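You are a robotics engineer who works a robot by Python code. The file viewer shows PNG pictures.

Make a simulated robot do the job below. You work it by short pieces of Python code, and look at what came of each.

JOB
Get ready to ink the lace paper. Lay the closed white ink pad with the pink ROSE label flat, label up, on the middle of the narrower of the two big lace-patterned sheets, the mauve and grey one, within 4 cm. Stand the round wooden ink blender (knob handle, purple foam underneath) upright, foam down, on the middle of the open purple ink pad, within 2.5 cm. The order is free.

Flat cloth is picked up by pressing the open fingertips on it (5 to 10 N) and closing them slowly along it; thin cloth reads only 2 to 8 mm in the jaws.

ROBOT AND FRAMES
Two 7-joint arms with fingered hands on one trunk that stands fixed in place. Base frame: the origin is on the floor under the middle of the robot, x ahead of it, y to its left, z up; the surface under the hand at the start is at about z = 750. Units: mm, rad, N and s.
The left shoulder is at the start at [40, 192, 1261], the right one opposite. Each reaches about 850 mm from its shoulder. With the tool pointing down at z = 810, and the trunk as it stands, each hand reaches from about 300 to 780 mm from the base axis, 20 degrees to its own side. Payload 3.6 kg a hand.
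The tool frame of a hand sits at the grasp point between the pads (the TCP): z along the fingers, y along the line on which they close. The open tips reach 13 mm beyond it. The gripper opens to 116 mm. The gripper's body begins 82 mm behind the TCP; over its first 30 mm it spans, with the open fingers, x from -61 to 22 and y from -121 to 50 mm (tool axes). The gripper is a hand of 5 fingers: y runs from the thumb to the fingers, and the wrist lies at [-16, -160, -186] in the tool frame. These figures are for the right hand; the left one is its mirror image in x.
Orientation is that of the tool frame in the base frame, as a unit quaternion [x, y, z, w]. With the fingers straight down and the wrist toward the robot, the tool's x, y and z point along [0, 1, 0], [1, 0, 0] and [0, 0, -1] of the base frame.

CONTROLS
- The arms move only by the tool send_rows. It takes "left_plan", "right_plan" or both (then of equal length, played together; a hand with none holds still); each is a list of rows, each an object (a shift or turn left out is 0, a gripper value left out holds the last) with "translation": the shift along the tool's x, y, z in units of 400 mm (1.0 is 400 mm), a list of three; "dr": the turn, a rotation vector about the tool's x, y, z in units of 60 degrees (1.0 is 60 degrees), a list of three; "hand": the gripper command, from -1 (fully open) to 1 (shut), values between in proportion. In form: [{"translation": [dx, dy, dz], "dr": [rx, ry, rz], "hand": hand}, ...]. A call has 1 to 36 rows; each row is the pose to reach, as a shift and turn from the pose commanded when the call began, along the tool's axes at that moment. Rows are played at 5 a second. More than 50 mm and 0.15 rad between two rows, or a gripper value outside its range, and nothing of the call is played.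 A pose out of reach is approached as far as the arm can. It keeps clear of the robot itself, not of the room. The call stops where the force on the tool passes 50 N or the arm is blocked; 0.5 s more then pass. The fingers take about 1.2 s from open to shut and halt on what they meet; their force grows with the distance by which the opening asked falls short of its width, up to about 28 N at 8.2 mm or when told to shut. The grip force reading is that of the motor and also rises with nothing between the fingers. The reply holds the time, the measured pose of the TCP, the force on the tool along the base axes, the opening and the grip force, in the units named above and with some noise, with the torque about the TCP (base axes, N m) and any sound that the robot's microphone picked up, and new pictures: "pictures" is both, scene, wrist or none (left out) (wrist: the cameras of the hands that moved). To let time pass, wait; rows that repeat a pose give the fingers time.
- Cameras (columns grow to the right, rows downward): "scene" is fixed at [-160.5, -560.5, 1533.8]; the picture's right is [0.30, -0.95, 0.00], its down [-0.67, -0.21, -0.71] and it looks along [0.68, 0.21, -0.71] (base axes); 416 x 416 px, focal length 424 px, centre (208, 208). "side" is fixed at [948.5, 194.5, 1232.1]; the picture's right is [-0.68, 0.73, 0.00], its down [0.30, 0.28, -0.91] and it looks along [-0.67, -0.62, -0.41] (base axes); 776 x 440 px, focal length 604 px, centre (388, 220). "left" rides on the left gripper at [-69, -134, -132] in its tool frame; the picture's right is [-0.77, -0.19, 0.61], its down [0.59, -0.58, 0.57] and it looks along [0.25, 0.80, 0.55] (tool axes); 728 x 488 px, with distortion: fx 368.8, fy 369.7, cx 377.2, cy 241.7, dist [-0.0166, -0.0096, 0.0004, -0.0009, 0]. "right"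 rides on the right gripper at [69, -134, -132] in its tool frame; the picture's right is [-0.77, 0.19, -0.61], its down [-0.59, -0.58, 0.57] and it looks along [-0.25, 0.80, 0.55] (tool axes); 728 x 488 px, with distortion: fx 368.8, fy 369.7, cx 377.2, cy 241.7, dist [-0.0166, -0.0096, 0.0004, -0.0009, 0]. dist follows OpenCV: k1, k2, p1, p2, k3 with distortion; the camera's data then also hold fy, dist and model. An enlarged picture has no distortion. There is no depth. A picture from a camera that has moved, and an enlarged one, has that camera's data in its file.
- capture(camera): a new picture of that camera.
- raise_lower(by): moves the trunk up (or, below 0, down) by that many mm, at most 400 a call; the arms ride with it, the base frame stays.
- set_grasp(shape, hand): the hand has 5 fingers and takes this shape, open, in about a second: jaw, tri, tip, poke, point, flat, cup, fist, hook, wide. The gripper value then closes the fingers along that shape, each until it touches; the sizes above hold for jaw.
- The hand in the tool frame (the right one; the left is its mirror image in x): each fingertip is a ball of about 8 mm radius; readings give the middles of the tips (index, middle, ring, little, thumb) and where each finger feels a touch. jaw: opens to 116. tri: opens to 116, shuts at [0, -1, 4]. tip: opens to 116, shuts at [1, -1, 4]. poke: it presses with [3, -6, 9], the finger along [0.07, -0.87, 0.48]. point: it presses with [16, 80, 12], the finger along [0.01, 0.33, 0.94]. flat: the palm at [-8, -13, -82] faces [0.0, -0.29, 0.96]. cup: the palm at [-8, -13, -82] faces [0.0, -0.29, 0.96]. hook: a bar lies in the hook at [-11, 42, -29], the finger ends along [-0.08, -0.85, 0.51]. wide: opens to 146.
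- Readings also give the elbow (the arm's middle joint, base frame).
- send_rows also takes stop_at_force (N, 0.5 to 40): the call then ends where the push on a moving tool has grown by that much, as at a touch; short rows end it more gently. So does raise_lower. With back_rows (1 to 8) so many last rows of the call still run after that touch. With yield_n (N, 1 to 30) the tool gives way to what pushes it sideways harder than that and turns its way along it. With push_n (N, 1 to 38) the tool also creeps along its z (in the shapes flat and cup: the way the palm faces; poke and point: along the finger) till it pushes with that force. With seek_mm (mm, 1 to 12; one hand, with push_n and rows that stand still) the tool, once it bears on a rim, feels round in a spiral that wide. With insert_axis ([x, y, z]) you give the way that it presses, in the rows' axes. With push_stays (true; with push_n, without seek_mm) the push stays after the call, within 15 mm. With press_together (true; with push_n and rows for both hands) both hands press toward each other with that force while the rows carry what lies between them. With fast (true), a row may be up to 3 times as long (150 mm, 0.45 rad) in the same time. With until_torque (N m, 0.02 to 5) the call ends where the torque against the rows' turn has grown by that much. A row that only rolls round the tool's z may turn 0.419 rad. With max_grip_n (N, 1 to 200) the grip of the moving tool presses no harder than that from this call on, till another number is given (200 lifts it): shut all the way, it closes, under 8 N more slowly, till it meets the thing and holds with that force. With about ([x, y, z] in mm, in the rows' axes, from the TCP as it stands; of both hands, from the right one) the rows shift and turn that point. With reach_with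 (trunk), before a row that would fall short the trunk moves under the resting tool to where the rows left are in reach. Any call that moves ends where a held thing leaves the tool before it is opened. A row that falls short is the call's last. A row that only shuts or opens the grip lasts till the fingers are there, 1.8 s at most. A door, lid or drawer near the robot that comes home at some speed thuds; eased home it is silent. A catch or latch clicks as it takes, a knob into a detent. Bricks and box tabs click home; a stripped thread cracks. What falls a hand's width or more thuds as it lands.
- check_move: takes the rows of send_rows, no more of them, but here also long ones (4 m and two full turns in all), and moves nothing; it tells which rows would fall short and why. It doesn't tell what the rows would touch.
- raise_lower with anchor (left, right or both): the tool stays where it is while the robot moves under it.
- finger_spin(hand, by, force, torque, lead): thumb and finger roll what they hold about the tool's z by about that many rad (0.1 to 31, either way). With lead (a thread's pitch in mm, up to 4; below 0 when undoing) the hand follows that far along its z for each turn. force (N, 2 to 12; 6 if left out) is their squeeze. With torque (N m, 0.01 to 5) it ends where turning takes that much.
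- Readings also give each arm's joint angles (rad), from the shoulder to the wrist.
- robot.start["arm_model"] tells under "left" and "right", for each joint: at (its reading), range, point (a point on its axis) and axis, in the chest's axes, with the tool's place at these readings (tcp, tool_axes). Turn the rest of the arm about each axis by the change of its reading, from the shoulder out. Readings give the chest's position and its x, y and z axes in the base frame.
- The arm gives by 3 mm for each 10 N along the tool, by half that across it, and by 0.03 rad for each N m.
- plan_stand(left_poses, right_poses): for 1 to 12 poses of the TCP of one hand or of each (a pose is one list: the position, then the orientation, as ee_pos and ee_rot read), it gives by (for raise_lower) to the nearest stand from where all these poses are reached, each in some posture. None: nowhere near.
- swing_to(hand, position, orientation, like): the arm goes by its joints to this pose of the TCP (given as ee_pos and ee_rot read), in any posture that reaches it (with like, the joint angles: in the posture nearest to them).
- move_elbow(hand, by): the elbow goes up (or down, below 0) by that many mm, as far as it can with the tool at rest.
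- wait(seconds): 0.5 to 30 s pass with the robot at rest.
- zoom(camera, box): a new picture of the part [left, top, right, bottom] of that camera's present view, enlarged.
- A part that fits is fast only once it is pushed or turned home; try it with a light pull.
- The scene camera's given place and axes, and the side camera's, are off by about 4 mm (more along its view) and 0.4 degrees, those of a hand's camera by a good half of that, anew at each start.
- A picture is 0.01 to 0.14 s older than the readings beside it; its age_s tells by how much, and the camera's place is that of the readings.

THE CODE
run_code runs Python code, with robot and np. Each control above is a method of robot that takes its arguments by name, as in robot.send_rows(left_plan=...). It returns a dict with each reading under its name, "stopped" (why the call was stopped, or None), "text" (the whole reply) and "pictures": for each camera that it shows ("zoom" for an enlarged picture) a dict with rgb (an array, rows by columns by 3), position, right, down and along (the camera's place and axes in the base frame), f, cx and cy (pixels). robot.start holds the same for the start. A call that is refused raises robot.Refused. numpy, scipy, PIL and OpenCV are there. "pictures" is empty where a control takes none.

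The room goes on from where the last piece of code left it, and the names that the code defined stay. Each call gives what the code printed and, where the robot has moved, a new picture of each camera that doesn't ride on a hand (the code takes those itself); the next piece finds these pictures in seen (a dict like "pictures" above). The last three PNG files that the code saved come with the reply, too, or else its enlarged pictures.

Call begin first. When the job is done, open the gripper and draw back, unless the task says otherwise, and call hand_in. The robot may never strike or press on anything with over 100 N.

Request:
begin()

```text
The code runs in /workdir/runs/start0.
clock: 0.0
left_ee_pos: [431.0, -4.9, 968.4]
left_ee_rot: [0.707, 0.707, 0.0, -0.001]
left_wrist_force: [-0.4, -0.8, 1.3]
left_wrist_torque: [-0.03, 0.01, -0.01]
left_width: 115.9
left_grip_force: 0.3
left_shape: jaw
left_fingertips: [[-8.7, 65.8, 4.8], [9.8, 65.5, 5.0], [28.8, 66.4, -0.6], [43.6, 66.5, -19.7], [0.1, -67.1, 4.6]]
left_joint angles: [0.276, -0.002, -0.641, 2.248, -0.41, -1.745, 0.541]
left_elbow: [128.8, 167.7, 963.3]
right_ee_pos: [255.0, -347.6, 932.9]
right_ee_rot: [0.707, 0.707, 0.0, 0.0]
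right_wrist_force: [-0.6, 0.5, -0.1]
right_wrist_torque: [0.01, -0.03, 0.01]
right_width: 116.0
right_grip_force: 0.1
right_shape: jaw
right_fingertips: [[8.7, 66.1, 3.7], [-9.9, 66.6, 5.2], [-28.4, 66.0, 0.1], [-44.1, 66.0, -19.4], [0.2, -66.5, 3.7]]
right_joint angles: [-0.986, 0.876, 0.384, 2.508, 0.607, -0.632, 0.412]
right_elbow: [-184.9, -413.2, 1174.7]
trunk travel left (down, up): [-454.0, 309.0]
chest position: [13.2, -0.6, 1260.1]
chest axes: [[0.9988, 0.0002, -0.049], [-0.0002, 1.0, 0.0003], [0.049, -0.0003, 0.9988]]
at 0 s; pictures: scene, side
```

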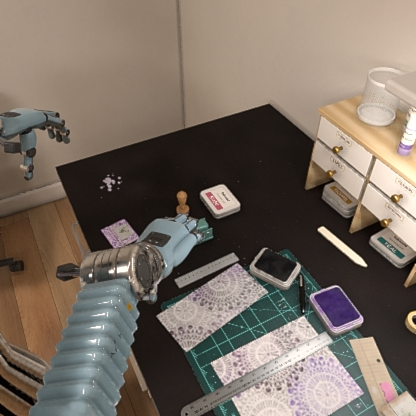

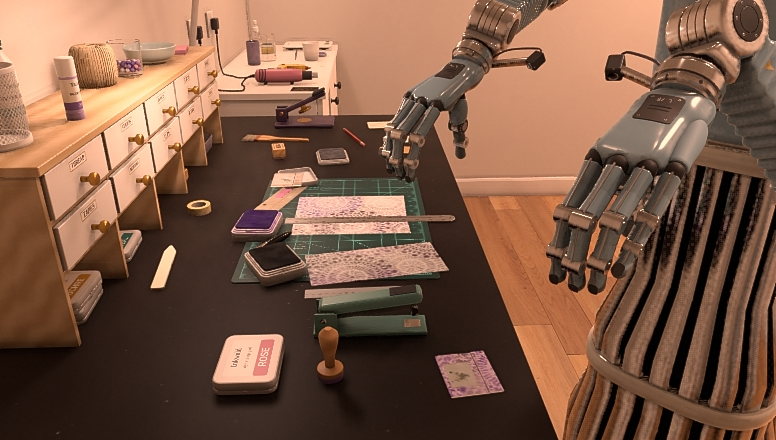

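```python
import numpy as np, cv2
from PIL import Image
print(robot.start.keys())
print(robot.start['arm_model'])
for k,v in robot.start['pictures'].items():
    print(k,{a:b for a,b in v.items() if a!='rgb'})
z1=robot.zoom(camera='scene',box=[140,160,280,300])
z2=robot.zoom(camera='scene',box=[140,230,380,416])
z3=robot.zoom(camera='side',box=[190,290,450,420])
```

```text
dict_keys(['stopped', 'text', 'clock', 'left_ee_pos', 'left_ee_rot', 'left_wrist_force', 'left_wrist_torque', 'left_width', 'left_grip_force', 'left_shape', 'left_fingertips', 'left_joint angles', 'left_elbow', 'right_ee_pos', 'right_ee_rot', 'right_wrist_force', 'right_wrist_torque', 'right_width', 'right_grip_force', 'right_shape', 'right_fingertips', 'right_joint angles', 'right_elbow', 'trunk travel left (down, up)', 'chest position', 'chest axes', 'pictures', 'arm_model'])
{'left': {'at': [0.27559, -0.00157, -0.64141, 2.24851, -0.41033, -1.74498, 0.54053], 'range': [[-1.15192, 2.96706], [-0.40143, 2.56563], [-2.56563, 2.56563], [0.03491, 2.51327], [-2.86234, 2.86234], [-2.00713, 2.00713], [-3.00197, 3.00197]], 'point': [[19.9, 125.0, 0.0], [25.3, 192.8, 0.7], [49.7, 191.6, -89.6], [127.5, 169.6, -294.6], [183.5, 110.5, -242.4], [261.8, 11.3, -92.9], [304.4, 11.3, -127.7]], 'axis': [[0.0, -0.9554, -0.2952], [0.9622, -0.0803, 0.26], [-0.2599, 0.0124, 0.9656], [-0.6404, -0.7506, -0.1627], [-0.4, 0.5068, -0.7636], [-0.3258, -0.8574, -0.3984], [-0.7744, 0.0002, 0.6327]], 'slides': [False, False, False, False, False, False, False], 'tcp': [430.7, -5.0, -271.3], 'tool_axes': [[0.0002, 1.0, -0.0001], [0.9988, -0.0002, 0.048], [0.048, -0.0001, -0.9988]]}, 'right': {'at': [-0.98524, 0.87598, 0.38362, 2.50804, 0.60703, -0.63129, 0.41172], 'range': [[-1.15192, 2.96706], [-0.40143, 2.56563], [-2.56563, 2.56563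], [0.03491, 2.51327], [-2.86234, 2.86234], [-2.00713, 2.00713], [-3.00197, 3.00197]], 'point': [[19.9, -124.2, 0.1], [3.1, -189.6, 8.7], [-62.3, -251.1, -17.7], [-195.1, -409.1, -94.8], [-101.9, -410.3, -120.8], [87.5, -364.0, -138.7], [130.1, -363.9, -173.4]], 'axis': [[0.0, -0.9553, 0.2958], [-0.5527, 0.2465, 0.7961], [-0.6989, -0.6574, -0.2817], [0.214, -0.568, 0.7947], [0.9673, 0.2367, -0.0913], [0.2535, -0.9162, 0.3105], [0.7749, 0.0002, -0.6321]], 'slides': [False, False, False, False, False, False, False], 'tcp': [256.5, -347.7, -317.0], 'tool_axes': [[-0.0006, 1.0, -0.0004], [0.9988, 0.0006, 0.0487], [0.0487, -0.0004, -0.9988]]}}
scene {'position': array([-160.5, -560.5, 1533.8]), 'right': array([ 0.2974, -0.9547,  0.    ]), 'down': array([-0.6739, -0.2099, -0.7084]), 'along': array([ 0.6763,  0.2107, -0.7058]), 'f': 424.3, 'cx': 208.0, 'cy': 208.0, 'age_s': 0.022}
right {'position': array([ 121.7, -279. , 1063.3]), 'right': array([ 0.1863, -0.7694,  0.6109]), 'down': array([-0.5764, -0.5892, -0.5664]), 'along': array([ 0.7957, -0.2466, -0.5532]), 'f': 368.8, 'cx': 377.2, 'cy': 241.7, 'fy': 369.7, 'dist': array([-0.0166, -0.0096,  0.0004, -0.0009,  0.    ]), 'model': 'radial', 'age_s': 0.032}
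left {'position': array([ 297.3,  -75.7, 1100. ]), 'right': array([-0.1868, -0.7693, -0.6111]), 'down': array([-0.5781,  0.5889, -0.5648]), 'along': array([ 0.7943,  0.2478, -0.5547]), 'f': 368.8, 'cx': 377.2, 'cy': 241.7, 'fy': 369.7, 'dist': array([-0.0166, -0.0096,  0.0004, -0.0009,  0.    ]), 'model': 'radial', 'age_s': 0.023}
side {'position': array([ 948.5,  194.5, 1232.1]), 'right': array([-0.6795,  0.7337,  0.    ]), 'down': array([ 0.3014,  0.2792, -0.9117]), 'along': array([-0.6689, -0.6195, -0.4108]), 'f': 604.4, 'cx': 388.0, 'cy': 220.0, 'age_s': 0.016}
at 0 s; pictures: 002_zoom.png, 003_zoom.png, 004_zoom.png
```

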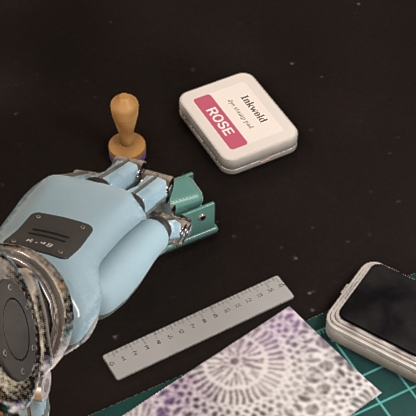

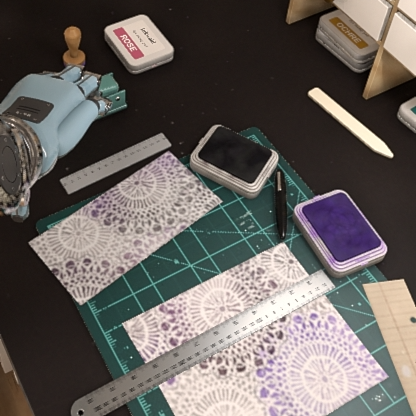

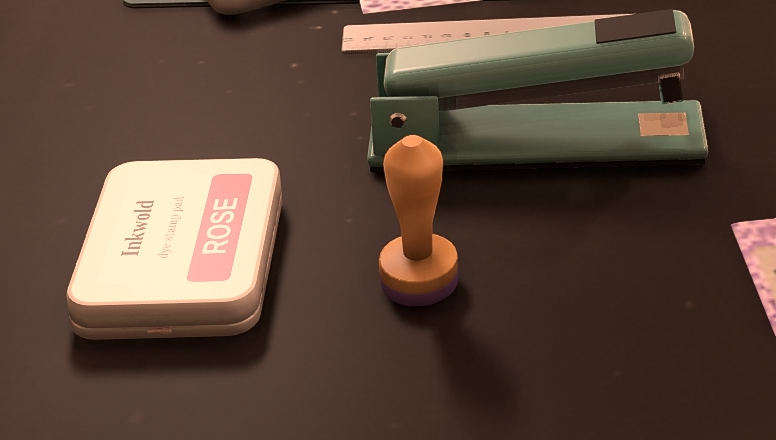

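```python
def save(p,name):
    Image.fromarray(p['rgb']).save(name)
cl=robot.capture(camera='left'); cr=robot.capture(camera='right')
print(cl['pictures'].keys())
save(cl['pictures']['left'],'l.png'); save(cr['pictures']['right'],'r.png')
z4=robot.zoom(camera='side',box=[220,180,460,320])
save(z4['pictures']['zoom'],'z4.png')
for z in (z1,z2,z3,z4):
    print({a:b for a,b in z['pictures']['zoom'].items() if a!='rgb'}, z['pictures']['zoom']['rgb'].shape)
```

```text
dict_keys(['left'])
{'position': array([-160.5, -560.5, 1533.8]), 'right': array([ 0.2974, -0.9547,  0.    ]), 'down': array([-0.6739, -0.2099, -0.7084]), 'along': array([ 0.6763,  0.2107, -0.7058]), 'f': 1260.7, 'cx': 202.1, 'cy': 142.6, 'age_s': 0.022} (416, 416, 3)
{'position': array([-160.5, -560.5, 1533.8]), 'right': array([ 0.2974, -0.9547,  0.    ]), 'down': array([-0.6739, -0.2099, -0.7084]), 'along': array([ 0.6763,  0.2107, -0.7058]), 'f': 735.4, 'cx': 117.9, 'cy': 55.5, 'age_s': 0.022} (416, 416, 3)
{'position': array([ 948.5,  194.5, 1232.1]), 'right': array([-0.6795,  0.7337,  0.    ]), 'down': array([ 0.3014,  0.2792, -0.9117]), 'along': array([-0.6689, -0.6195, -0.4108]), 'f': 1804.0, 'cx': 591.0, 'cy': -182.9, 'age_s': 0.016} (440, 776, 3)
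{'position': array([ 948.5,  194.5, 1232.1]), 'right': array([-0.6795,  0.7337,  0.    ]), 'down': array([ 0.3014,  0.2792, -0.9117]), 'along': array([-0.6689, -0.6195, -0.4108]), 'f': 1899.7, 'cx': 538.9, 'cy': 125.7, 'age_s': 0.016} (440, 776, 3)
at 0 s; pictures: l.png, r.png, z4.png
```

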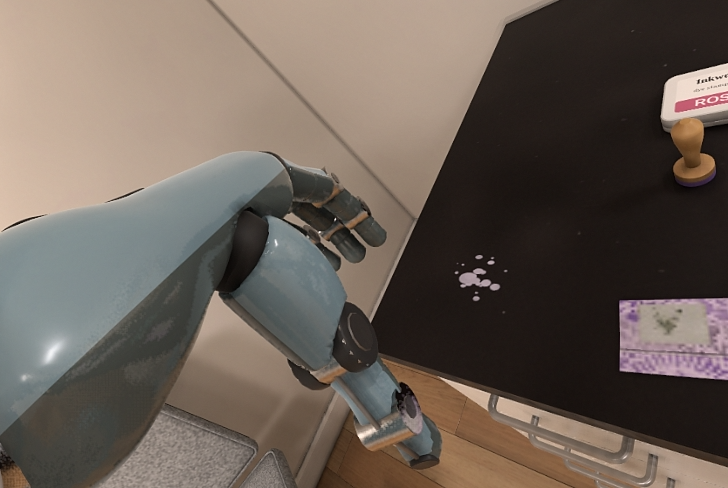

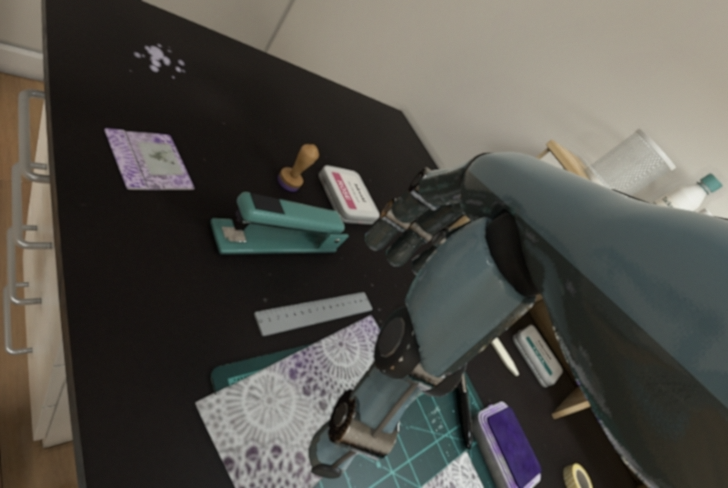

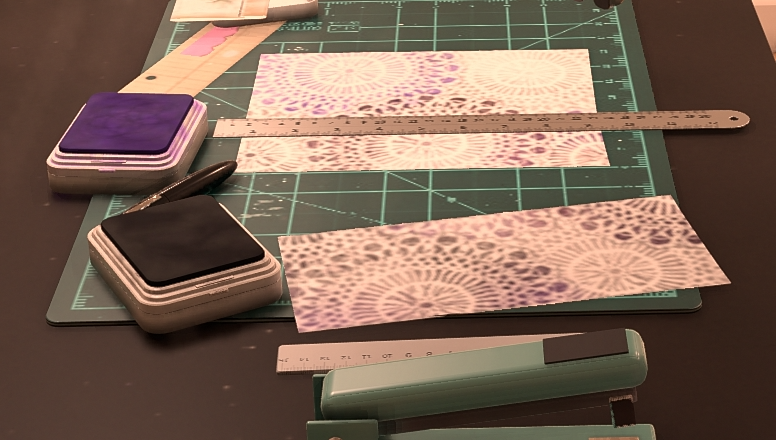

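```python
from scipy.spatial.transform import Rotation as R
np.set_printoptions(precision=1,suppress=True)
def ray(p,u,v):
    if 'dist' in p:
        K=np.array([[p['f'],0,p['cx']],[0,p['fy'],p['cy']],[0,0,1]])
        x,y=cv2.undistortPoints(np.array([[[u,v]]],float),K,np.array(p['dist']))[0,0]
    else:
        x=(u-p['cx'])/p['f']; y=(v-p['cy'])/p['f']
    d=p['along']+x*p['right']+y*p['down']
    return np.array(p['position'],float),d/np.linalg.norm(d)
def atz(p,u,v,z):
    o,d=ray(p,u,v); return o+d*(z-o[2])/d[2]
def tri(*obs):
    A=np.zeros((3,3));b=np.zeros(3);rs=[]
    for p,u,v in obs:
        o,d=ray(p,u,v);M=np.eye(3)-np.outer(d,d);A+=M;b+=M@o;rs.append((o,M))
    X=np.linalg.solve(A,b)
    return X,np.array([np.linalg.norm(M@(X-o)) for o,M in rs])
def proj(p,X):
    d=np.array(X,float)-p['position'];x=d@p['right']/(d@p['along']);y=d@p['down']/(d@p['along'])
    if 'dist' in p:
        k1,k2,p1,p2,k3=p['dist'];r2=x*x+y*y;s=1+k1*r2+k2*r2*r2
        x,y=x*s+2*p1*x*y+p2*(r2+2*x*x),y*s+p1*(r2+2*y*y)+2*p2*x*y
    return np.array([p['cx']+p['f']*x,p['cy']+p.get('fy',p['f'])*y])
Z1,Z2,Z3,Z4=[z['pictures']['zoom'] for z in (z1,z2,z3,z4)]
L=cl['pictures']['left'];Rr=cr['pictures']['right']
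print('blender top',tri((Z1,124,97),(Z3,413,142),(L,690,121),(Rr,312,148)))
print('blender top',tri((Z1,124,97),(Z3,413,142)))
print('blender disc',tri((Z1,127,145),(Z3,418,257),(L,694,165),(Rr,291,176)))
print('rose centre',tri((Z1,239,116),(Z3,178,228),(Rr,351,193)))
print('sheet corners')
for a,b in [((171,152),(298,332)),((221,202),(279,237)),((80,305),(671,195)),((28,243),(731,283))]:
    print(tri((Z2,*a),(Z4,*b)), atz(Z2,*a,752),atz(Z4,*b,752))
print('purple',tri((Z2,340,226),(Z4,128,122)))
print('black',tri((Z2,236,155),(Z4,168,238)))
for q in [(113,161),(277,158),(262,305),(66,304)]: print('rose',atz(Z3,*q,770))
for q in [(176,93),(247,69),(302,133),(229,166)]: print('rose',atz(Z1,*q,770))
for q in [(370,168),(707,163)]: print('stapler',atz(Z3,*q,750))
for q in [(385,65),(690,20)]: print('stapler top',atz(Z3,*q,800))
```

```text
blender top (array([ 555. , -266. ,  818.9]), array([3.2, 0.4, 2.8, 6. ]))
blender top (array([ 555.4, -268. ,  818.9]), array([1.3, 1.3]))
blender disc (array([ 556.3, -265.2,  762.9]), array([3.8, 0.8, 2.4, 5.9]))
rose centre (array([ 615. , -348.9,  765.7]), array([3.9, 1.9, 4.8]))
sheet corners
(array([ 432.9, -447.7,  753.8]), array([1.8, 1.8])) [ 435.9 -448.7  752. ] [ 430.5 -448.   752. ]
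(array([ 375.5, -528. ,  755.6]), array([0.4, 0.4])) [ 378.4 -528.2  752. ] [ 371.1 -533.1  752. ]
(array([ 193.9, -404.5,  756.6]), array([1.2, 1.2])) [ 196.7 -404.6  752. ] [ 186.1 -409.1  752. ]
(array([ 250. , -318.9,  755.1]), array([1.3, 1.3])) [ 252.4 -318.9  752. ] [ 244.9 -321.   752. ]
purple (array([ 368.8, -669.9,  778.3]), array([0.3, 0.3]))
black (array([ 439.7, -534.6,  776.2]), array([2.2, 2.2]))
rose [ 607.5 -406.8  770. ]
rose [ 557.3 -355.9  770. ]
rose [ 622.7 -282.   770. ]
rose [ 674.3 -338.5  770. ]
rose [ 624.4 -291.5  770. ]
rose [ 674.3 -343.3  770. ]
rose [ 608.3 -411.5  770. ]
rose [ 551.4 -362.4  770. ]
stapler [ 516.5 -342.5  750. ]
stapler [ 409.4 -232.6  750. ]
stapler top [ 505.3 -341.4  800. ]
stapler top [ 382.6 -266.6  800. ]
at 0 s; pictures: none, as the robot has not moved
```

```python
S={'r':robot.start}
def upd(r):
    S['r']=r; return r
def pose(h):
    r=S['r']; return np.array(r[h+'_ee_pos'],float),R.from_quat(r[h+'_ee_rot'])
def down(deg,tilt=0):
    a=np.radians(deg); y=np.array([np.cos(a),np.sin(a),0]); z=np.array([0,0,-1.]); x=np.cross(y,z)
    return R.from_matrix(np.c_[x,y,z])*R.from_rotvec([np.radians(tilt),0,0])
def rows_to(h,p,rot=None,step=25,astep=0.08,hand=None,ease=True,hold=0):
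    p0,r0=pose(h)
    if rot is None: rot=r0
    d=r0.inv().apply(np.array(p,float)-p0); w=(r0.inv()*rot).as_rotvec()
    k=1.5 if ease else 1
    n=int(max(1,np.ceil(k*np.linalg.norm(d)/step),np.ceil(k*np.linalg.norm(w)/astep)))
    n=min(n,36-hold)
    rows=[]
    for i in list(range(1,n+1))+[n]*hold:
        s=i/n
        if ease: s=3*s*s-2*s**3
        row={'translation':list(map(float,d*s/400)),'dr':list(map(float,w*s/np.radians(60)))}
        if hand is not None: row['hand']=float(hand)
        rows.append(row)
    return rows
def show(r,h='right'):
    print('t',r['clock'],'stopped',r['stopped'])
    for k in ('ee_pos','ee_rot','wrist_force','wrist_torque','width','grip_force','fingertips','joint angles','elbow'):
        print(' ',k,r.get(h+'_'+k))
    for k in r:
        if 'touch' in k or 'sound' in k or 'feel' in k: print(' ',k,r[k])
def go(h,p,rot=None,step=25,astep=0.08,hand=None,ease=True,hold=0,**kw):
    r=upd(robot.send_rows(**{h+'_plan':rows_to(h,p,rot,step,astep,hand,ease,hold)},**kw)); return r
def tips(h='right'):
    p,r=pose(h); return p+r.apply(np.array(S['r'][h+'_fingertips']))
print(down(0).as_quat())
for name,p,a in [('bl',[556,-266,805],-20),('bl',[556,-266,805],-45),('pu',[369,-670,835],-60),('pu',[369,-670,880],-45),('ro',[615,-349,762],-45),('sh',[313,-425,768],-45)]:
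    c=robot.check_move(right_plan=rows_to('right',p,down(a),step=40,astep=.12))
    print(name,a,c['text'][:400])
r=go('left',[400,130,990]); show(r,'left')
r=upd(robot.set_grasp(shape='tri',hand='right')); print(r['text'])
sc=robot.start['pictures']['scene'];sd=robot.start['pictures']['side']
print('shelf foot',atz(sc,307,188,750),atz(sd,80,347,750),atz(sd,128,277,750),atz(sd,162,230,750),atz(sd,188,194,750))
```

```text
[0.7 0.7 0.  0. ]
bl -20 every row is in reach
right fingertips at the last pose, as now bent (base frame): [[621.0, -280.0, 799.0], [615.0, -298.0, 799.0], [609.0, -315.0, 804.0], [603.0, -330.0, 824.0], [493.0, -243.0, 800.0]]
bl -45 every row is in reach
right fingertips at the last pose, as now bent (base frame): [[609.0, -307.0, 799.0], [596.0, -320.0, 799.0], [583.0, -333.0, 804.0], [572.0, -344.0, 824.0], [509.0, -219.0, 800.0]]
pu -60 every row is in reach
right fingertips at the last pose, as now bent (base frame): [[410.0, -723.0, 829.0], [394.0, -733.0, 829.0], [378.0, -742.0, 834.0], [365.0, -750.0, 854.0], [336.0, -612.0, 830.0]]
pu -45 every row is in reach
right fingertips at the last pose, as now bent (base frame): [[423.0, -711.0, 874.0], [409.0, -724.0, 874.0], [397.0, -737.0, 879.0], [385.0, -748.0, 899.0], [322.0, -623.0, 875.0]]
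ro -45 every row is in reach
right fingertips at the last pose, as now bent (base frame): [[668.0, -390.0, 756.0], [655.0, -403.0, 756.0], [642.0, -416.0, 761.0], [631.0, -427.0, 781.0], [568.0, -302.0, 757.0]]
sh -45 every row is in reach
right fingertips at the last pose, as now bent (base frame): [[367.0, -466.0, 762.0], [353.0, -479.0, 762.0], [340.0, -492.0, 767.0], [329.0, -503.0, 787.0], [266.0, -378.0, 763.0]]
t 1.9 stopped None
  ee_pos [409.0, 97.4, 983.6]
  ee_rot [0.707, 0.707, 0.0, -0.001]
  wrist_force [0.7, -0.7, -0.3]
  wrist_torque [-0.05, 0.0, -0.04]
  width 115.9
  grip_force 0.0
  fingertips [[-8.7, 65.8, 4.8], [9.8, 65.5, 5.0], [28.8, 66.4, -0.6], [43.6, 66.5, -19.7], [0.1, -67.1, 4.6]]
  joint angles [0.119, 0.079, -0.358, 2.512, -0.222, -1.759, 0.297]
  elbow [85.1, 204.1, 950.7]
clock: 2.8
left_ee_pos: [408.9, 97.0, 984.0]
left_ee_rot: [0.707, 0.707, 0.0, -0.001]
left_wrist_force: [-0.2, -0.5, 0.3]
left_wrist_torque: [-0.01, 0.04, 0.01]
left_width: 115.9
left_grip_force: 0.0
left_shape: jaw
left_fingertips: [[-8.7, 65.8, 4.8], [9.8, 65.5, 5.0], [28.8, 66.4, -0.6], [43.6, 66.5, -19.7], [0.1, -67.1, 4.6]]
left_joint angles: [0.12, 0.079, -0.36, 2.512, -0.222, -1.759, 0.297]
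left_elbow: [85.1, 204.1, 950.7]
right_ee_pos: [255.0, -347.9, 932.8]
right_ee_rot: [0.707, 0.707, 0.0, 0.0]
right_wrist_force: [-0.1, 0.6, 0.4]
right_wrist_torque: [-0.01, 0.0, 0.02]
right_width: 106.9
right_grip_force: 0.0
right_shape: tri
right_fingertips: [[10.1, 65.8, 4.6], [-9.9, 66.6, 5.2], [-26.2, -26.2, -47.6], [-37.0, -27.8, -51.7], [0.2, -66.5, 3.7]]
right_joint angles: [-0.984, 0.876, 0.384, 2.506, 0.607, -0.63, 0.412]
right_elbow: [-184.9, -407.7, 1176.5]
trunk travel left (down, up): [-454.0, 309.0]
chest position: [14.7, -0.1, 1260.5]
chest axes: [[0.9988, 0.0, -0.049], [0.0, 1.0, 0.0002], [0.049, -0.0002, 0.9988]]
shelf foot [ 745.7 -563.   750. ] [ 741.  -553.6  750. ] [ 610.6 -687.4  750. ] [ 484.6 -812.1  750. ] [ 355.6 -939.8  750. ]
at 3 s; pictures: scene, side
```

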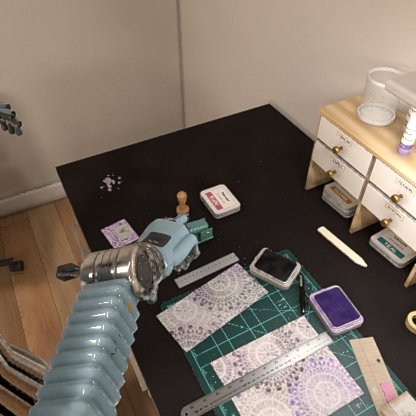

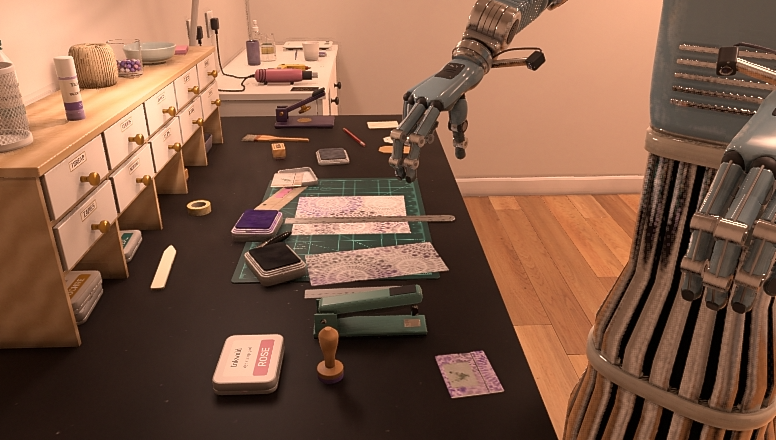

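```python
r=go('right',[320,-660,910],down(-45),pictures='wrist'); show(r)
P1=r['pictures']['right']; save(P1,'r.png')
print(proj(P1,[369,-670,778]))
u,v=proj(P1,[369,-670,778])
zz=robot.zoom(camera='right',box=[int(u-105),int(v-70),int(u+105),int(v+70)]); P1z=zz['pictures']['zoom']; save(P1z,'rz.png')
zz=robot.zoom(camera='side',box=[210,190,310,250]); Sz=zz['pictures']['zoom']; save(Sz,'sz.png')
```

```text
t 7.3 stopped None
  ee_pos [319.9, -660.3, 909.6]
  ee_rot [0.924, 0.383, 0.0, -0.001]
  wrist_force [0.0, 0.1, -0.5]
  wrist_torque [0.0, 0.01, 0.0]
  width 116.0
  grip_force 0.1
  fingertips [[10.1, 65.8, 4.6], [-9.9, 66.6, 5.2], [-24.9, -26.9, -51.2], [-36.9, -28.5, -59.8], [0.2, -66.5, 3.7]]
  joint angles [-0.49, 0.955, 0.499, 1.71, 0.593, -0.84, 0.674]
  elbow [-75.4, -450.6, 1112.9]
[259.9 331.5]
at 7 s; pictures: scene, side, r.png, rz.png, sz.png
```

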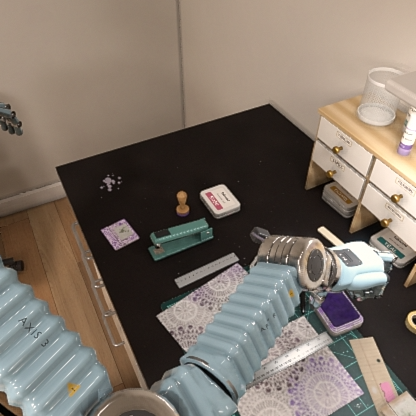

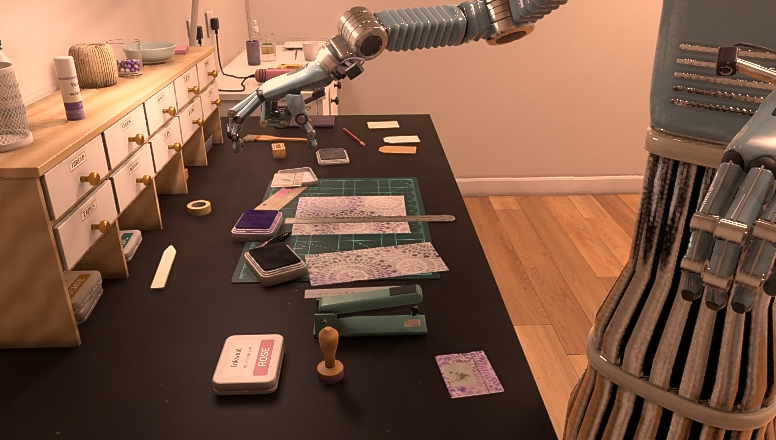

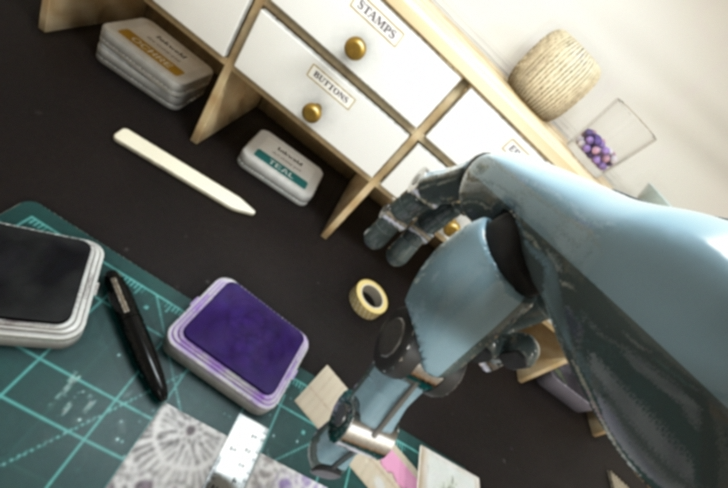

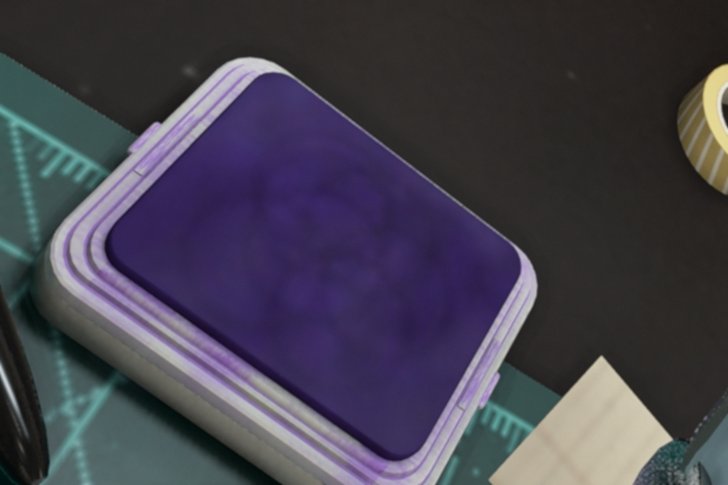

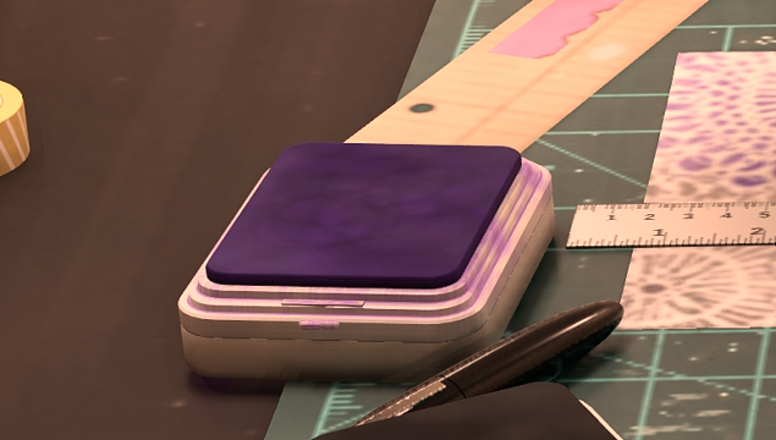

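```python
def diag(c):
    c=[np.array([*q,1.]) for q in c]; x=np.cross(np.cross(c[0],c[2]),np.cross(c[1],c[3])); return x[:2]/x[2]
a=diag([(268,62),(530,258),(410,470),(98,245)]); b=diag([(285,143),(525,147),(462,279),(200,272)])
print(a,b,tri((P1z,*a),(Sz,*b)),tri((P1z,*a),(Sz,*b),(Z2,340,226)))
for z in (772,776,780): print(atz(P1z,*a,z))
r=go('right',[470,-470,910],down(-45),pictures='wrist')
P2=r['pictures']['right']
r=go('right',[556,-275,900],down(-30),pictures='wrist'); show(r)
P3=r['pictures']['right']; save(P2,'r2.png'); save(P3,'r.png')
def zoomat(cam,p,X,w):
    u,v=proj(p,X); H,W=p['rgb'].shape[:2]; h=w*H/W
    l=int(np.clip(u-w/2,0,W-w)); t=int(np.clip(v-h/2,0,H-h))
    return robot.zoom(camera=cam,box=[l,t,int(l+w),int(t+h)])['pictures']['zoom']
P3z=zoomat('right',P3,[556,-266,790],200); save(P3z,'rz.png')
```

```text
[334.2 252.1] [368.5 207.2] (array([ 369.9, -662.7,  780. ]), array([3.3, 3.3])) (array([ 369.2, -666.8,  777.9]), array([5.3, 2.6, 3.4]))
[ 370.3 -663.9  772. ]
[ 368.9 -661.7  776. ]
[ 367.4 -659.5  780. ]
t 13.4 stopped None
  ee_pos [555.6, -275.3, 899.1]
  ee_rot [0.867, 0.499, 0.0, 0.003]
  wrist_force [0.6, -0.2, 0.1]
  wrist_torque [0.04, -0.02, 0.01]
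  width 116.0
  grip_force 0.1
  fingertips [[10.1, 65.8, 4.6], [-9.9, 66.6, 5.2], [-24.9, -26.9, -51.2], [-36.9, -28.5, -59.8], [0.2, -66.5, 3.7]]
  joint angles [0.346, 0.532, -0.302, 1.859, -0.079, -1.457, 0.969]
  elbow [161.0, -334.5, 1007.8]
at 13 s; pictures: scene, side, r2.png, r.png, rz.png
```

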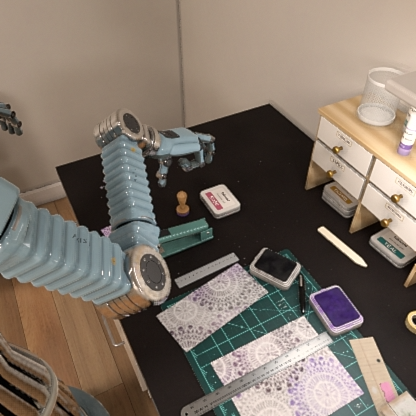

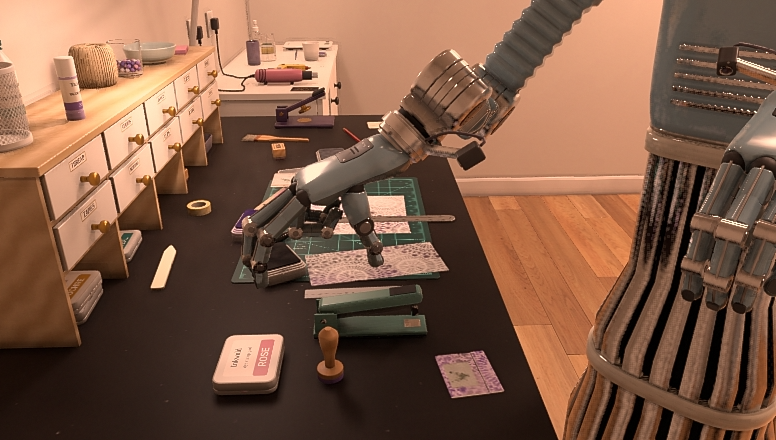

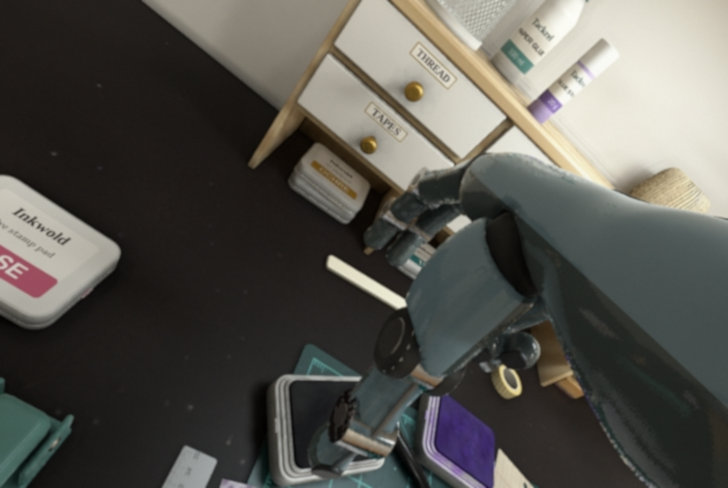

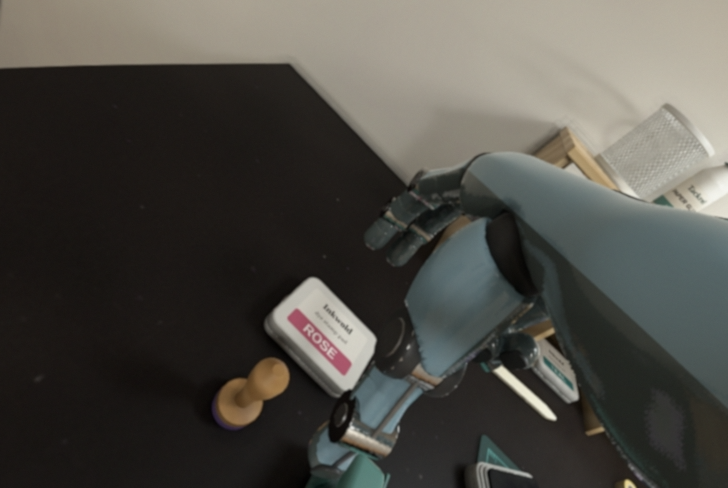

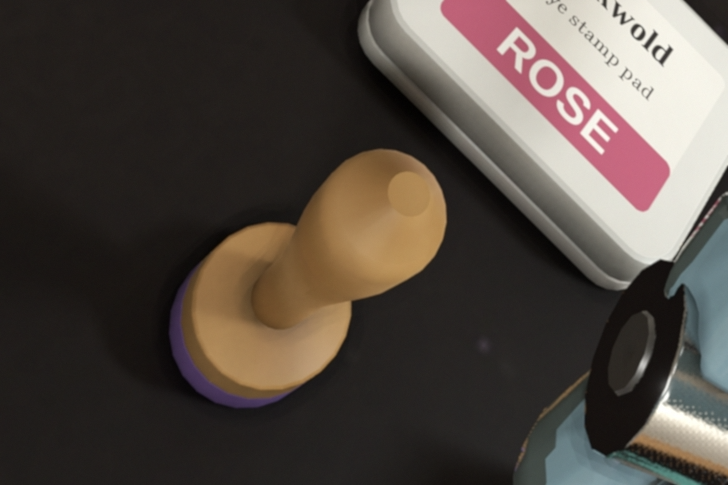

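```python
print(tri((P3z,409,193),(Z3,413,142)), tri((P3z,409,193),(Z3,413,142),(Z1,124,97),(L,690,121)))
print('disc',tri((P3z,271,306),(Z3,418,259)))
for z in (815,819,823): print('top',atz(P3z,409,193,z))
for z in (760,764,768): print('disc',atz(P3z,271,306,z))
def grip(h,v,n=3,**kw):
    return upd(robot.send_rows(**{h+'_plan':[{'hand':float(v)}]*n},**kw))
r=grip('right',0.0); show(r)
P4=robot.capture(camera='right')['pictures']['right']
SD=robot.capture(camera='side')['pictures']['side']
def mark(p,pts,name,rad=8):
    im=np.ascontiguousarray(p['rgb']).copy()
    for X in pts:
        u,v=proj(p,X); d=(np.array(X)-p['position'])@p['along']
        cv2.circle(im,(int(round(u*16)),int(round(v*16))),int(16*p['f']*rad/d),(0,255,0),1,cv2.LINE_AA,4)
    Image.fromarray(im).save(name)
T=tips()[[0,1,4]]
mark(P4,T,'r.png')
Sz=zoomat('side',SD,[556,-272,860],260); mark(Sz,T,'sz.png')
SC=robot.capture(camera='scene')['pictures']['scene']
Cz=zoomat('scene',SC,[556,-272,860],110); mark(Cz,T,'cz.png')
```

```text
(array([ 555.8, -262.3,  819.2]), array([2.9, 2.9])) (array([ 555.8, -266.4,  818. ]), array([5.7, 1.2, 2.6, 3. ]))
disc (array([ 555.3, -262. ,  761.6]), array([3.6, 3.6]))
top [ 555.8 -261.5  815. ]
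top [ 554.3 -259.4  819. ]
top [ 552.8 -257.3  823. ]
disc [ 553.8 -259.1  760. ]
disc [ 552.6 -257.5  764. ]
disc [ 551.5 -255.8  768. ]
t 15.4 stopped None
  ee_pos [555.4, -275.6, 899.1]
  ee_rot [0.867, 0.499, 0.001, 0.002]
  wrist_force [0.0, 0.3, -0.9]
  wrist_torque [-0.03, 0.01, -0.01]
  width 57.3
  grip_force 0.1
  fingertips [[8.5, 37.0, 4.8], [-10.3, 37.4, 4.3], [-24.3, -25.5, -50.7], [-35.3, -27.9, -60.0], [-0.2, -36.9, 5.4]]
  joint angles [0.344, 0.534, -0.3, 1.859, -0.079, -1.457, 0.969]
  elbow [161.0, -334.5, 1007.8]
at 15 s; pictures: scene, side, r.png, sz.png, cz.png
```

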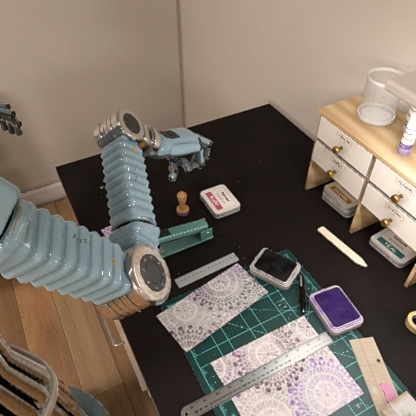

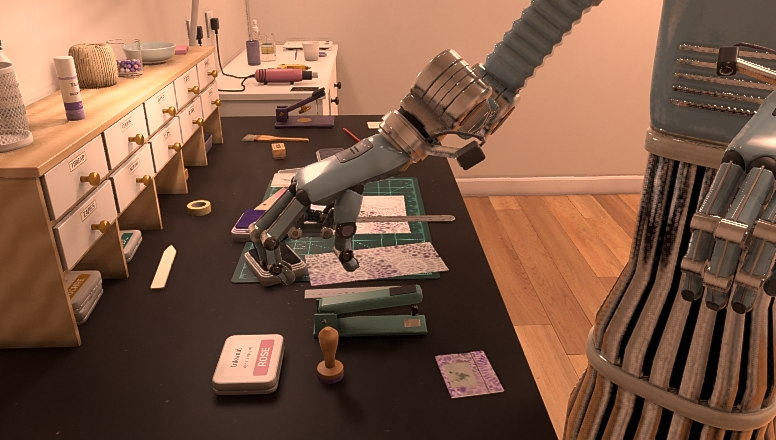

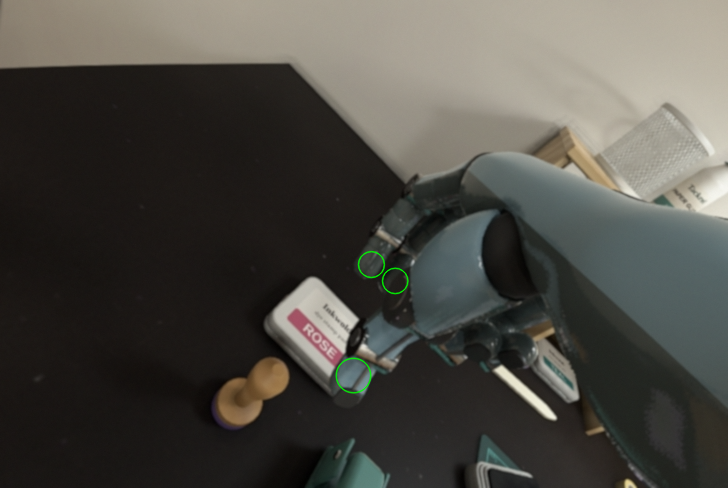

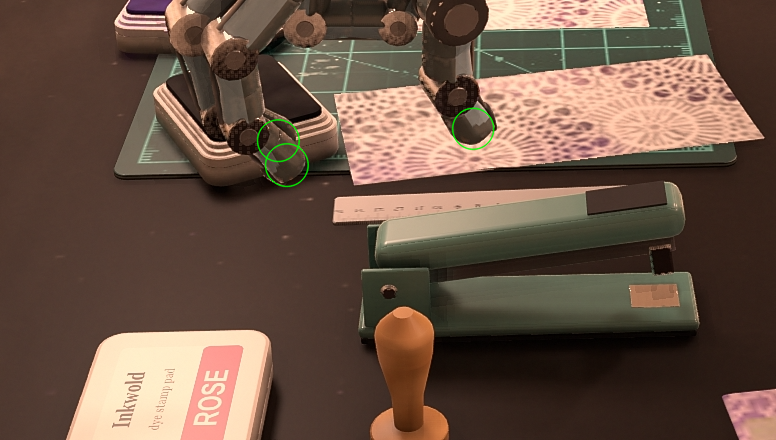

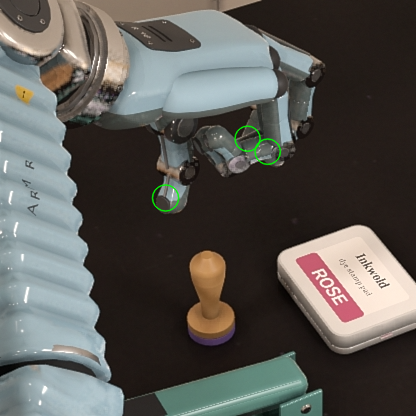

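```python
views=[]
for p,a in [([560,-280,870],-75),([545,-275,870],10)]:
    r=go('right',p,down(a),hold=2,pictures='wrist'); P=r['pictures']['right']
    Pz=zoomat('right',P,[556,-264,795],200); views.append((Pz,pose('right')))
    print(r['stopped'],r['right_ee_pos'],r['right_joint angles'])
save(views[0][0],'v0.png'); save(views[1][0],'v1.png')
for Pz,_ in views: print(proj(Pz,[556,-264,819]))
```

```text
None [559.4, -278.7, 868.5] [0.604, 0.222, -0.276, 1.358, -0.487, -1.829, 1.482]
None [544.4, -276.1, 871.2] [0.255, 0.918, -0.386, 1.784, 0.599, -0.799, 0.44]
[440.1 192.1]
[432.8 186. ]
at 25 s; pictures: scene, side, v0.png, v1.png
```

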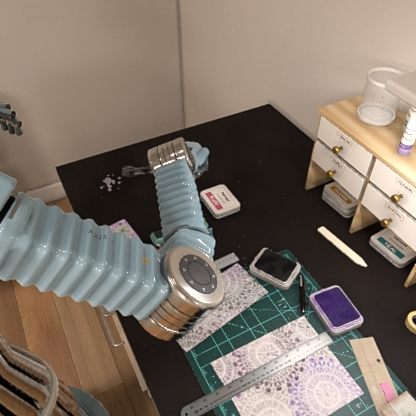

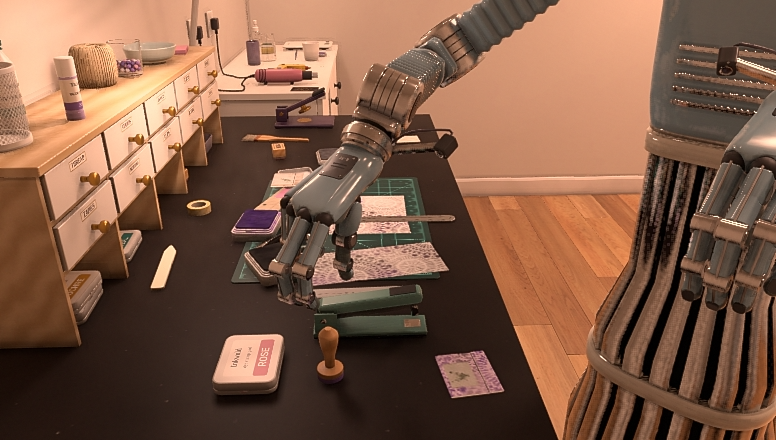

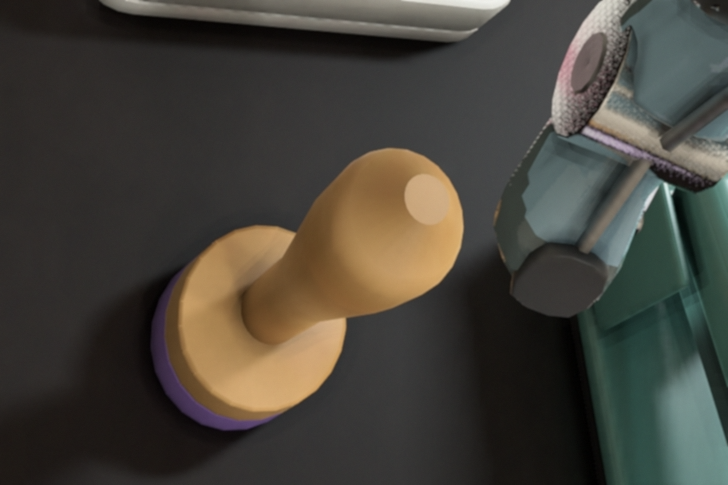

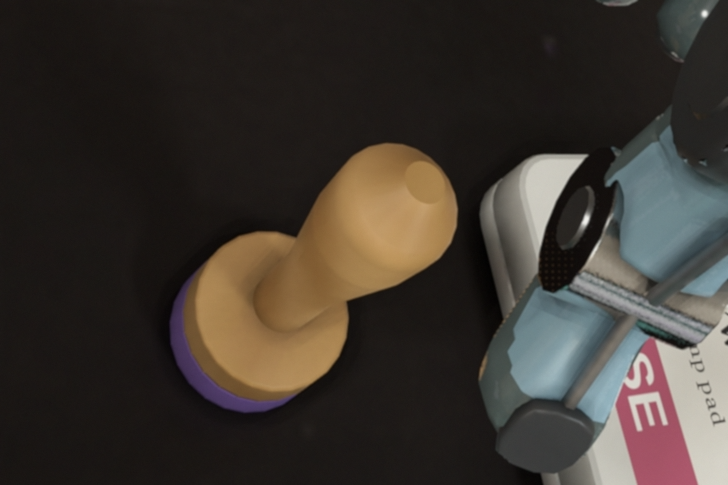

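```python
from scipy.optimize import least_squares
V0,V1=views[0][0],views[1][0]
def adj(p,e):
    q=dict(p); M=np.c_[p['right'],p['down'],p['along']]
    q['position']=p['position']+M@e[:3]; M2=M@R.from_rotvec(e[3:]).as_matrix()
    q['right'],q['down'],q['along']=M2.T; return q
obs=[(0,'h',P3z,409,193),(0,'h',V0,427,199),(0,'h',V1,425,181),(0,'s',Z3,413,142),(0,'c',Z1,124,97),(0,'c',Cz,207,255),
     (1,'h',P3z,271,306),(1,'h',V0,262,318),(1,'h',V1,272,312),(1,'s',Z3,418,260),
     (2,'h',P1z,334,252),(2,'c',Z2,340,226)]
def res(x):
    X=[x[0:3],np.array([x[0],x[1],x[3]]),x[4:7]]; E={'h':x[7:13],'s':x[13:19],'c':x[19:25]}; out=[]
    for i,c,p,u,v in obs:
        q=adj(p,E[c]); d=(X[i]-q['position'])@q['along']
        out+=list((proj(q,X[i])-[u,v])*d/p['f']/0.8)
    q=adj(Sz,E['s']); out+=list((proj(q,T[0])-[287,165])/4); out+=list((proj(q,T[2])-[473,126])/4)
    for c,s in (('h',.6),('s',1),('c',1)):
        out+=list(E[c][:3]/(3*s))+list(E[c][3:]/(np.radians(.3)*s))
    return np.array(out)
x0=np.r_[556,-264,819,762,369,-666,778,np.zeros(18)]
sol=least_squares(res,x0,x_scale=np.r_[np.ones(7),[1,1,1,.002,.002,.002]*3]); x=sol.x
print(x[:7]); print(x[7:10],np.degrees(x[10:13]),x[13:16],np.degrees(x[16:19]),x[19:22],np.degrees(x[22:25])); print(sol.fun)
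print(np.sqrt(np.diag(np.linalg.inv(sol.jac.T@sol.jac)))[:7])
EH,ES,EC=x[7:13],x[13:19],x[19:25]
print(tri((P3z,409,193),(V0,427,199),(V1,425,181)))
```

```text
[ 556.6 -262.8  821.2  762.7  369.6 -664.3  778.6]
[ 1.6 -0.8  2.4] [0.1 0.1 0. ] [ 0.1 -0.1 -0.5] [-0.   0.1 -0.1] [-1.4 -0.5 -0. ] [ 0.1 -0.2  0.1]
[ 1.3 -1.  -0.5  0.9 -0.9  0.8  0.3 -0.4  0.  -0.4 -0.1  0.3  1.7 -1.6
 -0.4  0.6 -0.9  0.1  0.5  0.4  0.  -0.1 -0.1  0.1 -0.7 -0.4 -0.7  0.3
  0.9 -0.4  1.3  0.8  0.8  0.   0.  -0.  -0.2 -0.1  0.2 -0.4 -0.5 -0.2
 -0.   0.4 -0.8  0.2]
[0.6 0.5 1.4 1.6 1.8 1.8 4.1]
(array([ 556.4, -262.1,  816.9]), array([1.7, 0.7, 1. ]))
at 25 s; pictures: none, as the robot has not moved
```

```python
B=np.array([556.4,-263.0])
r=go('right',[*B,865],down(-30),hold=2); print(r['right_ee_pos'])
r=go('right',[*B,808],down(-30),step=10,hold=2,stop_at_force=4,pictures='wrist'); show(r)
P=r['pictures']['right']
print(tips())
Pz=zoomat('right',P,[*B,800],240); save(Pz,'rz.png')
Sz2=zoomat('side',SD,[*B,800],170); save(Sz2,'sz.png')
Cz2=zoomat('scene',SC,[*B,800],80); save(Cz2,'cz.png')
```

```text
[555.8, -262.4, 864.3]
t 31.2 stopped None
  ee_pos [556.4, -263.7, 807.9]
  ee_rot [0.866, 0.5, -0.001, 0.005]
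  wrist_force [-0.1, 0.3, -0.4]
  wrist_torque [-0.01, -0.02, 0.04]
  width 57.6
  grip_force 0.1
  fingertips [[8.5, 37.0, 4.8], [-10.3, 37.4, 4.3], [-24.3, -25.5, -50.7], [-35.3, -27.9, -60.0], [-0.2, -36.9, 5.4]]
  joint angles [0.297, 0.45, -0.386, 1.627, -0.216, -1.223, 1.079]
  elbow [143.2, -311.5, 991.4]
[[ 592.7 -274.9  803.3]
 [ 583.7 -291.4  804. ]
 [ 522.  -271.5  858.6]
 [ 514.4 -279.7  867.9]
 [ 524.4 -245.5  802.2]]
at 31 s; pictures: scene, side, rz.png, sz.png, cz.png
```

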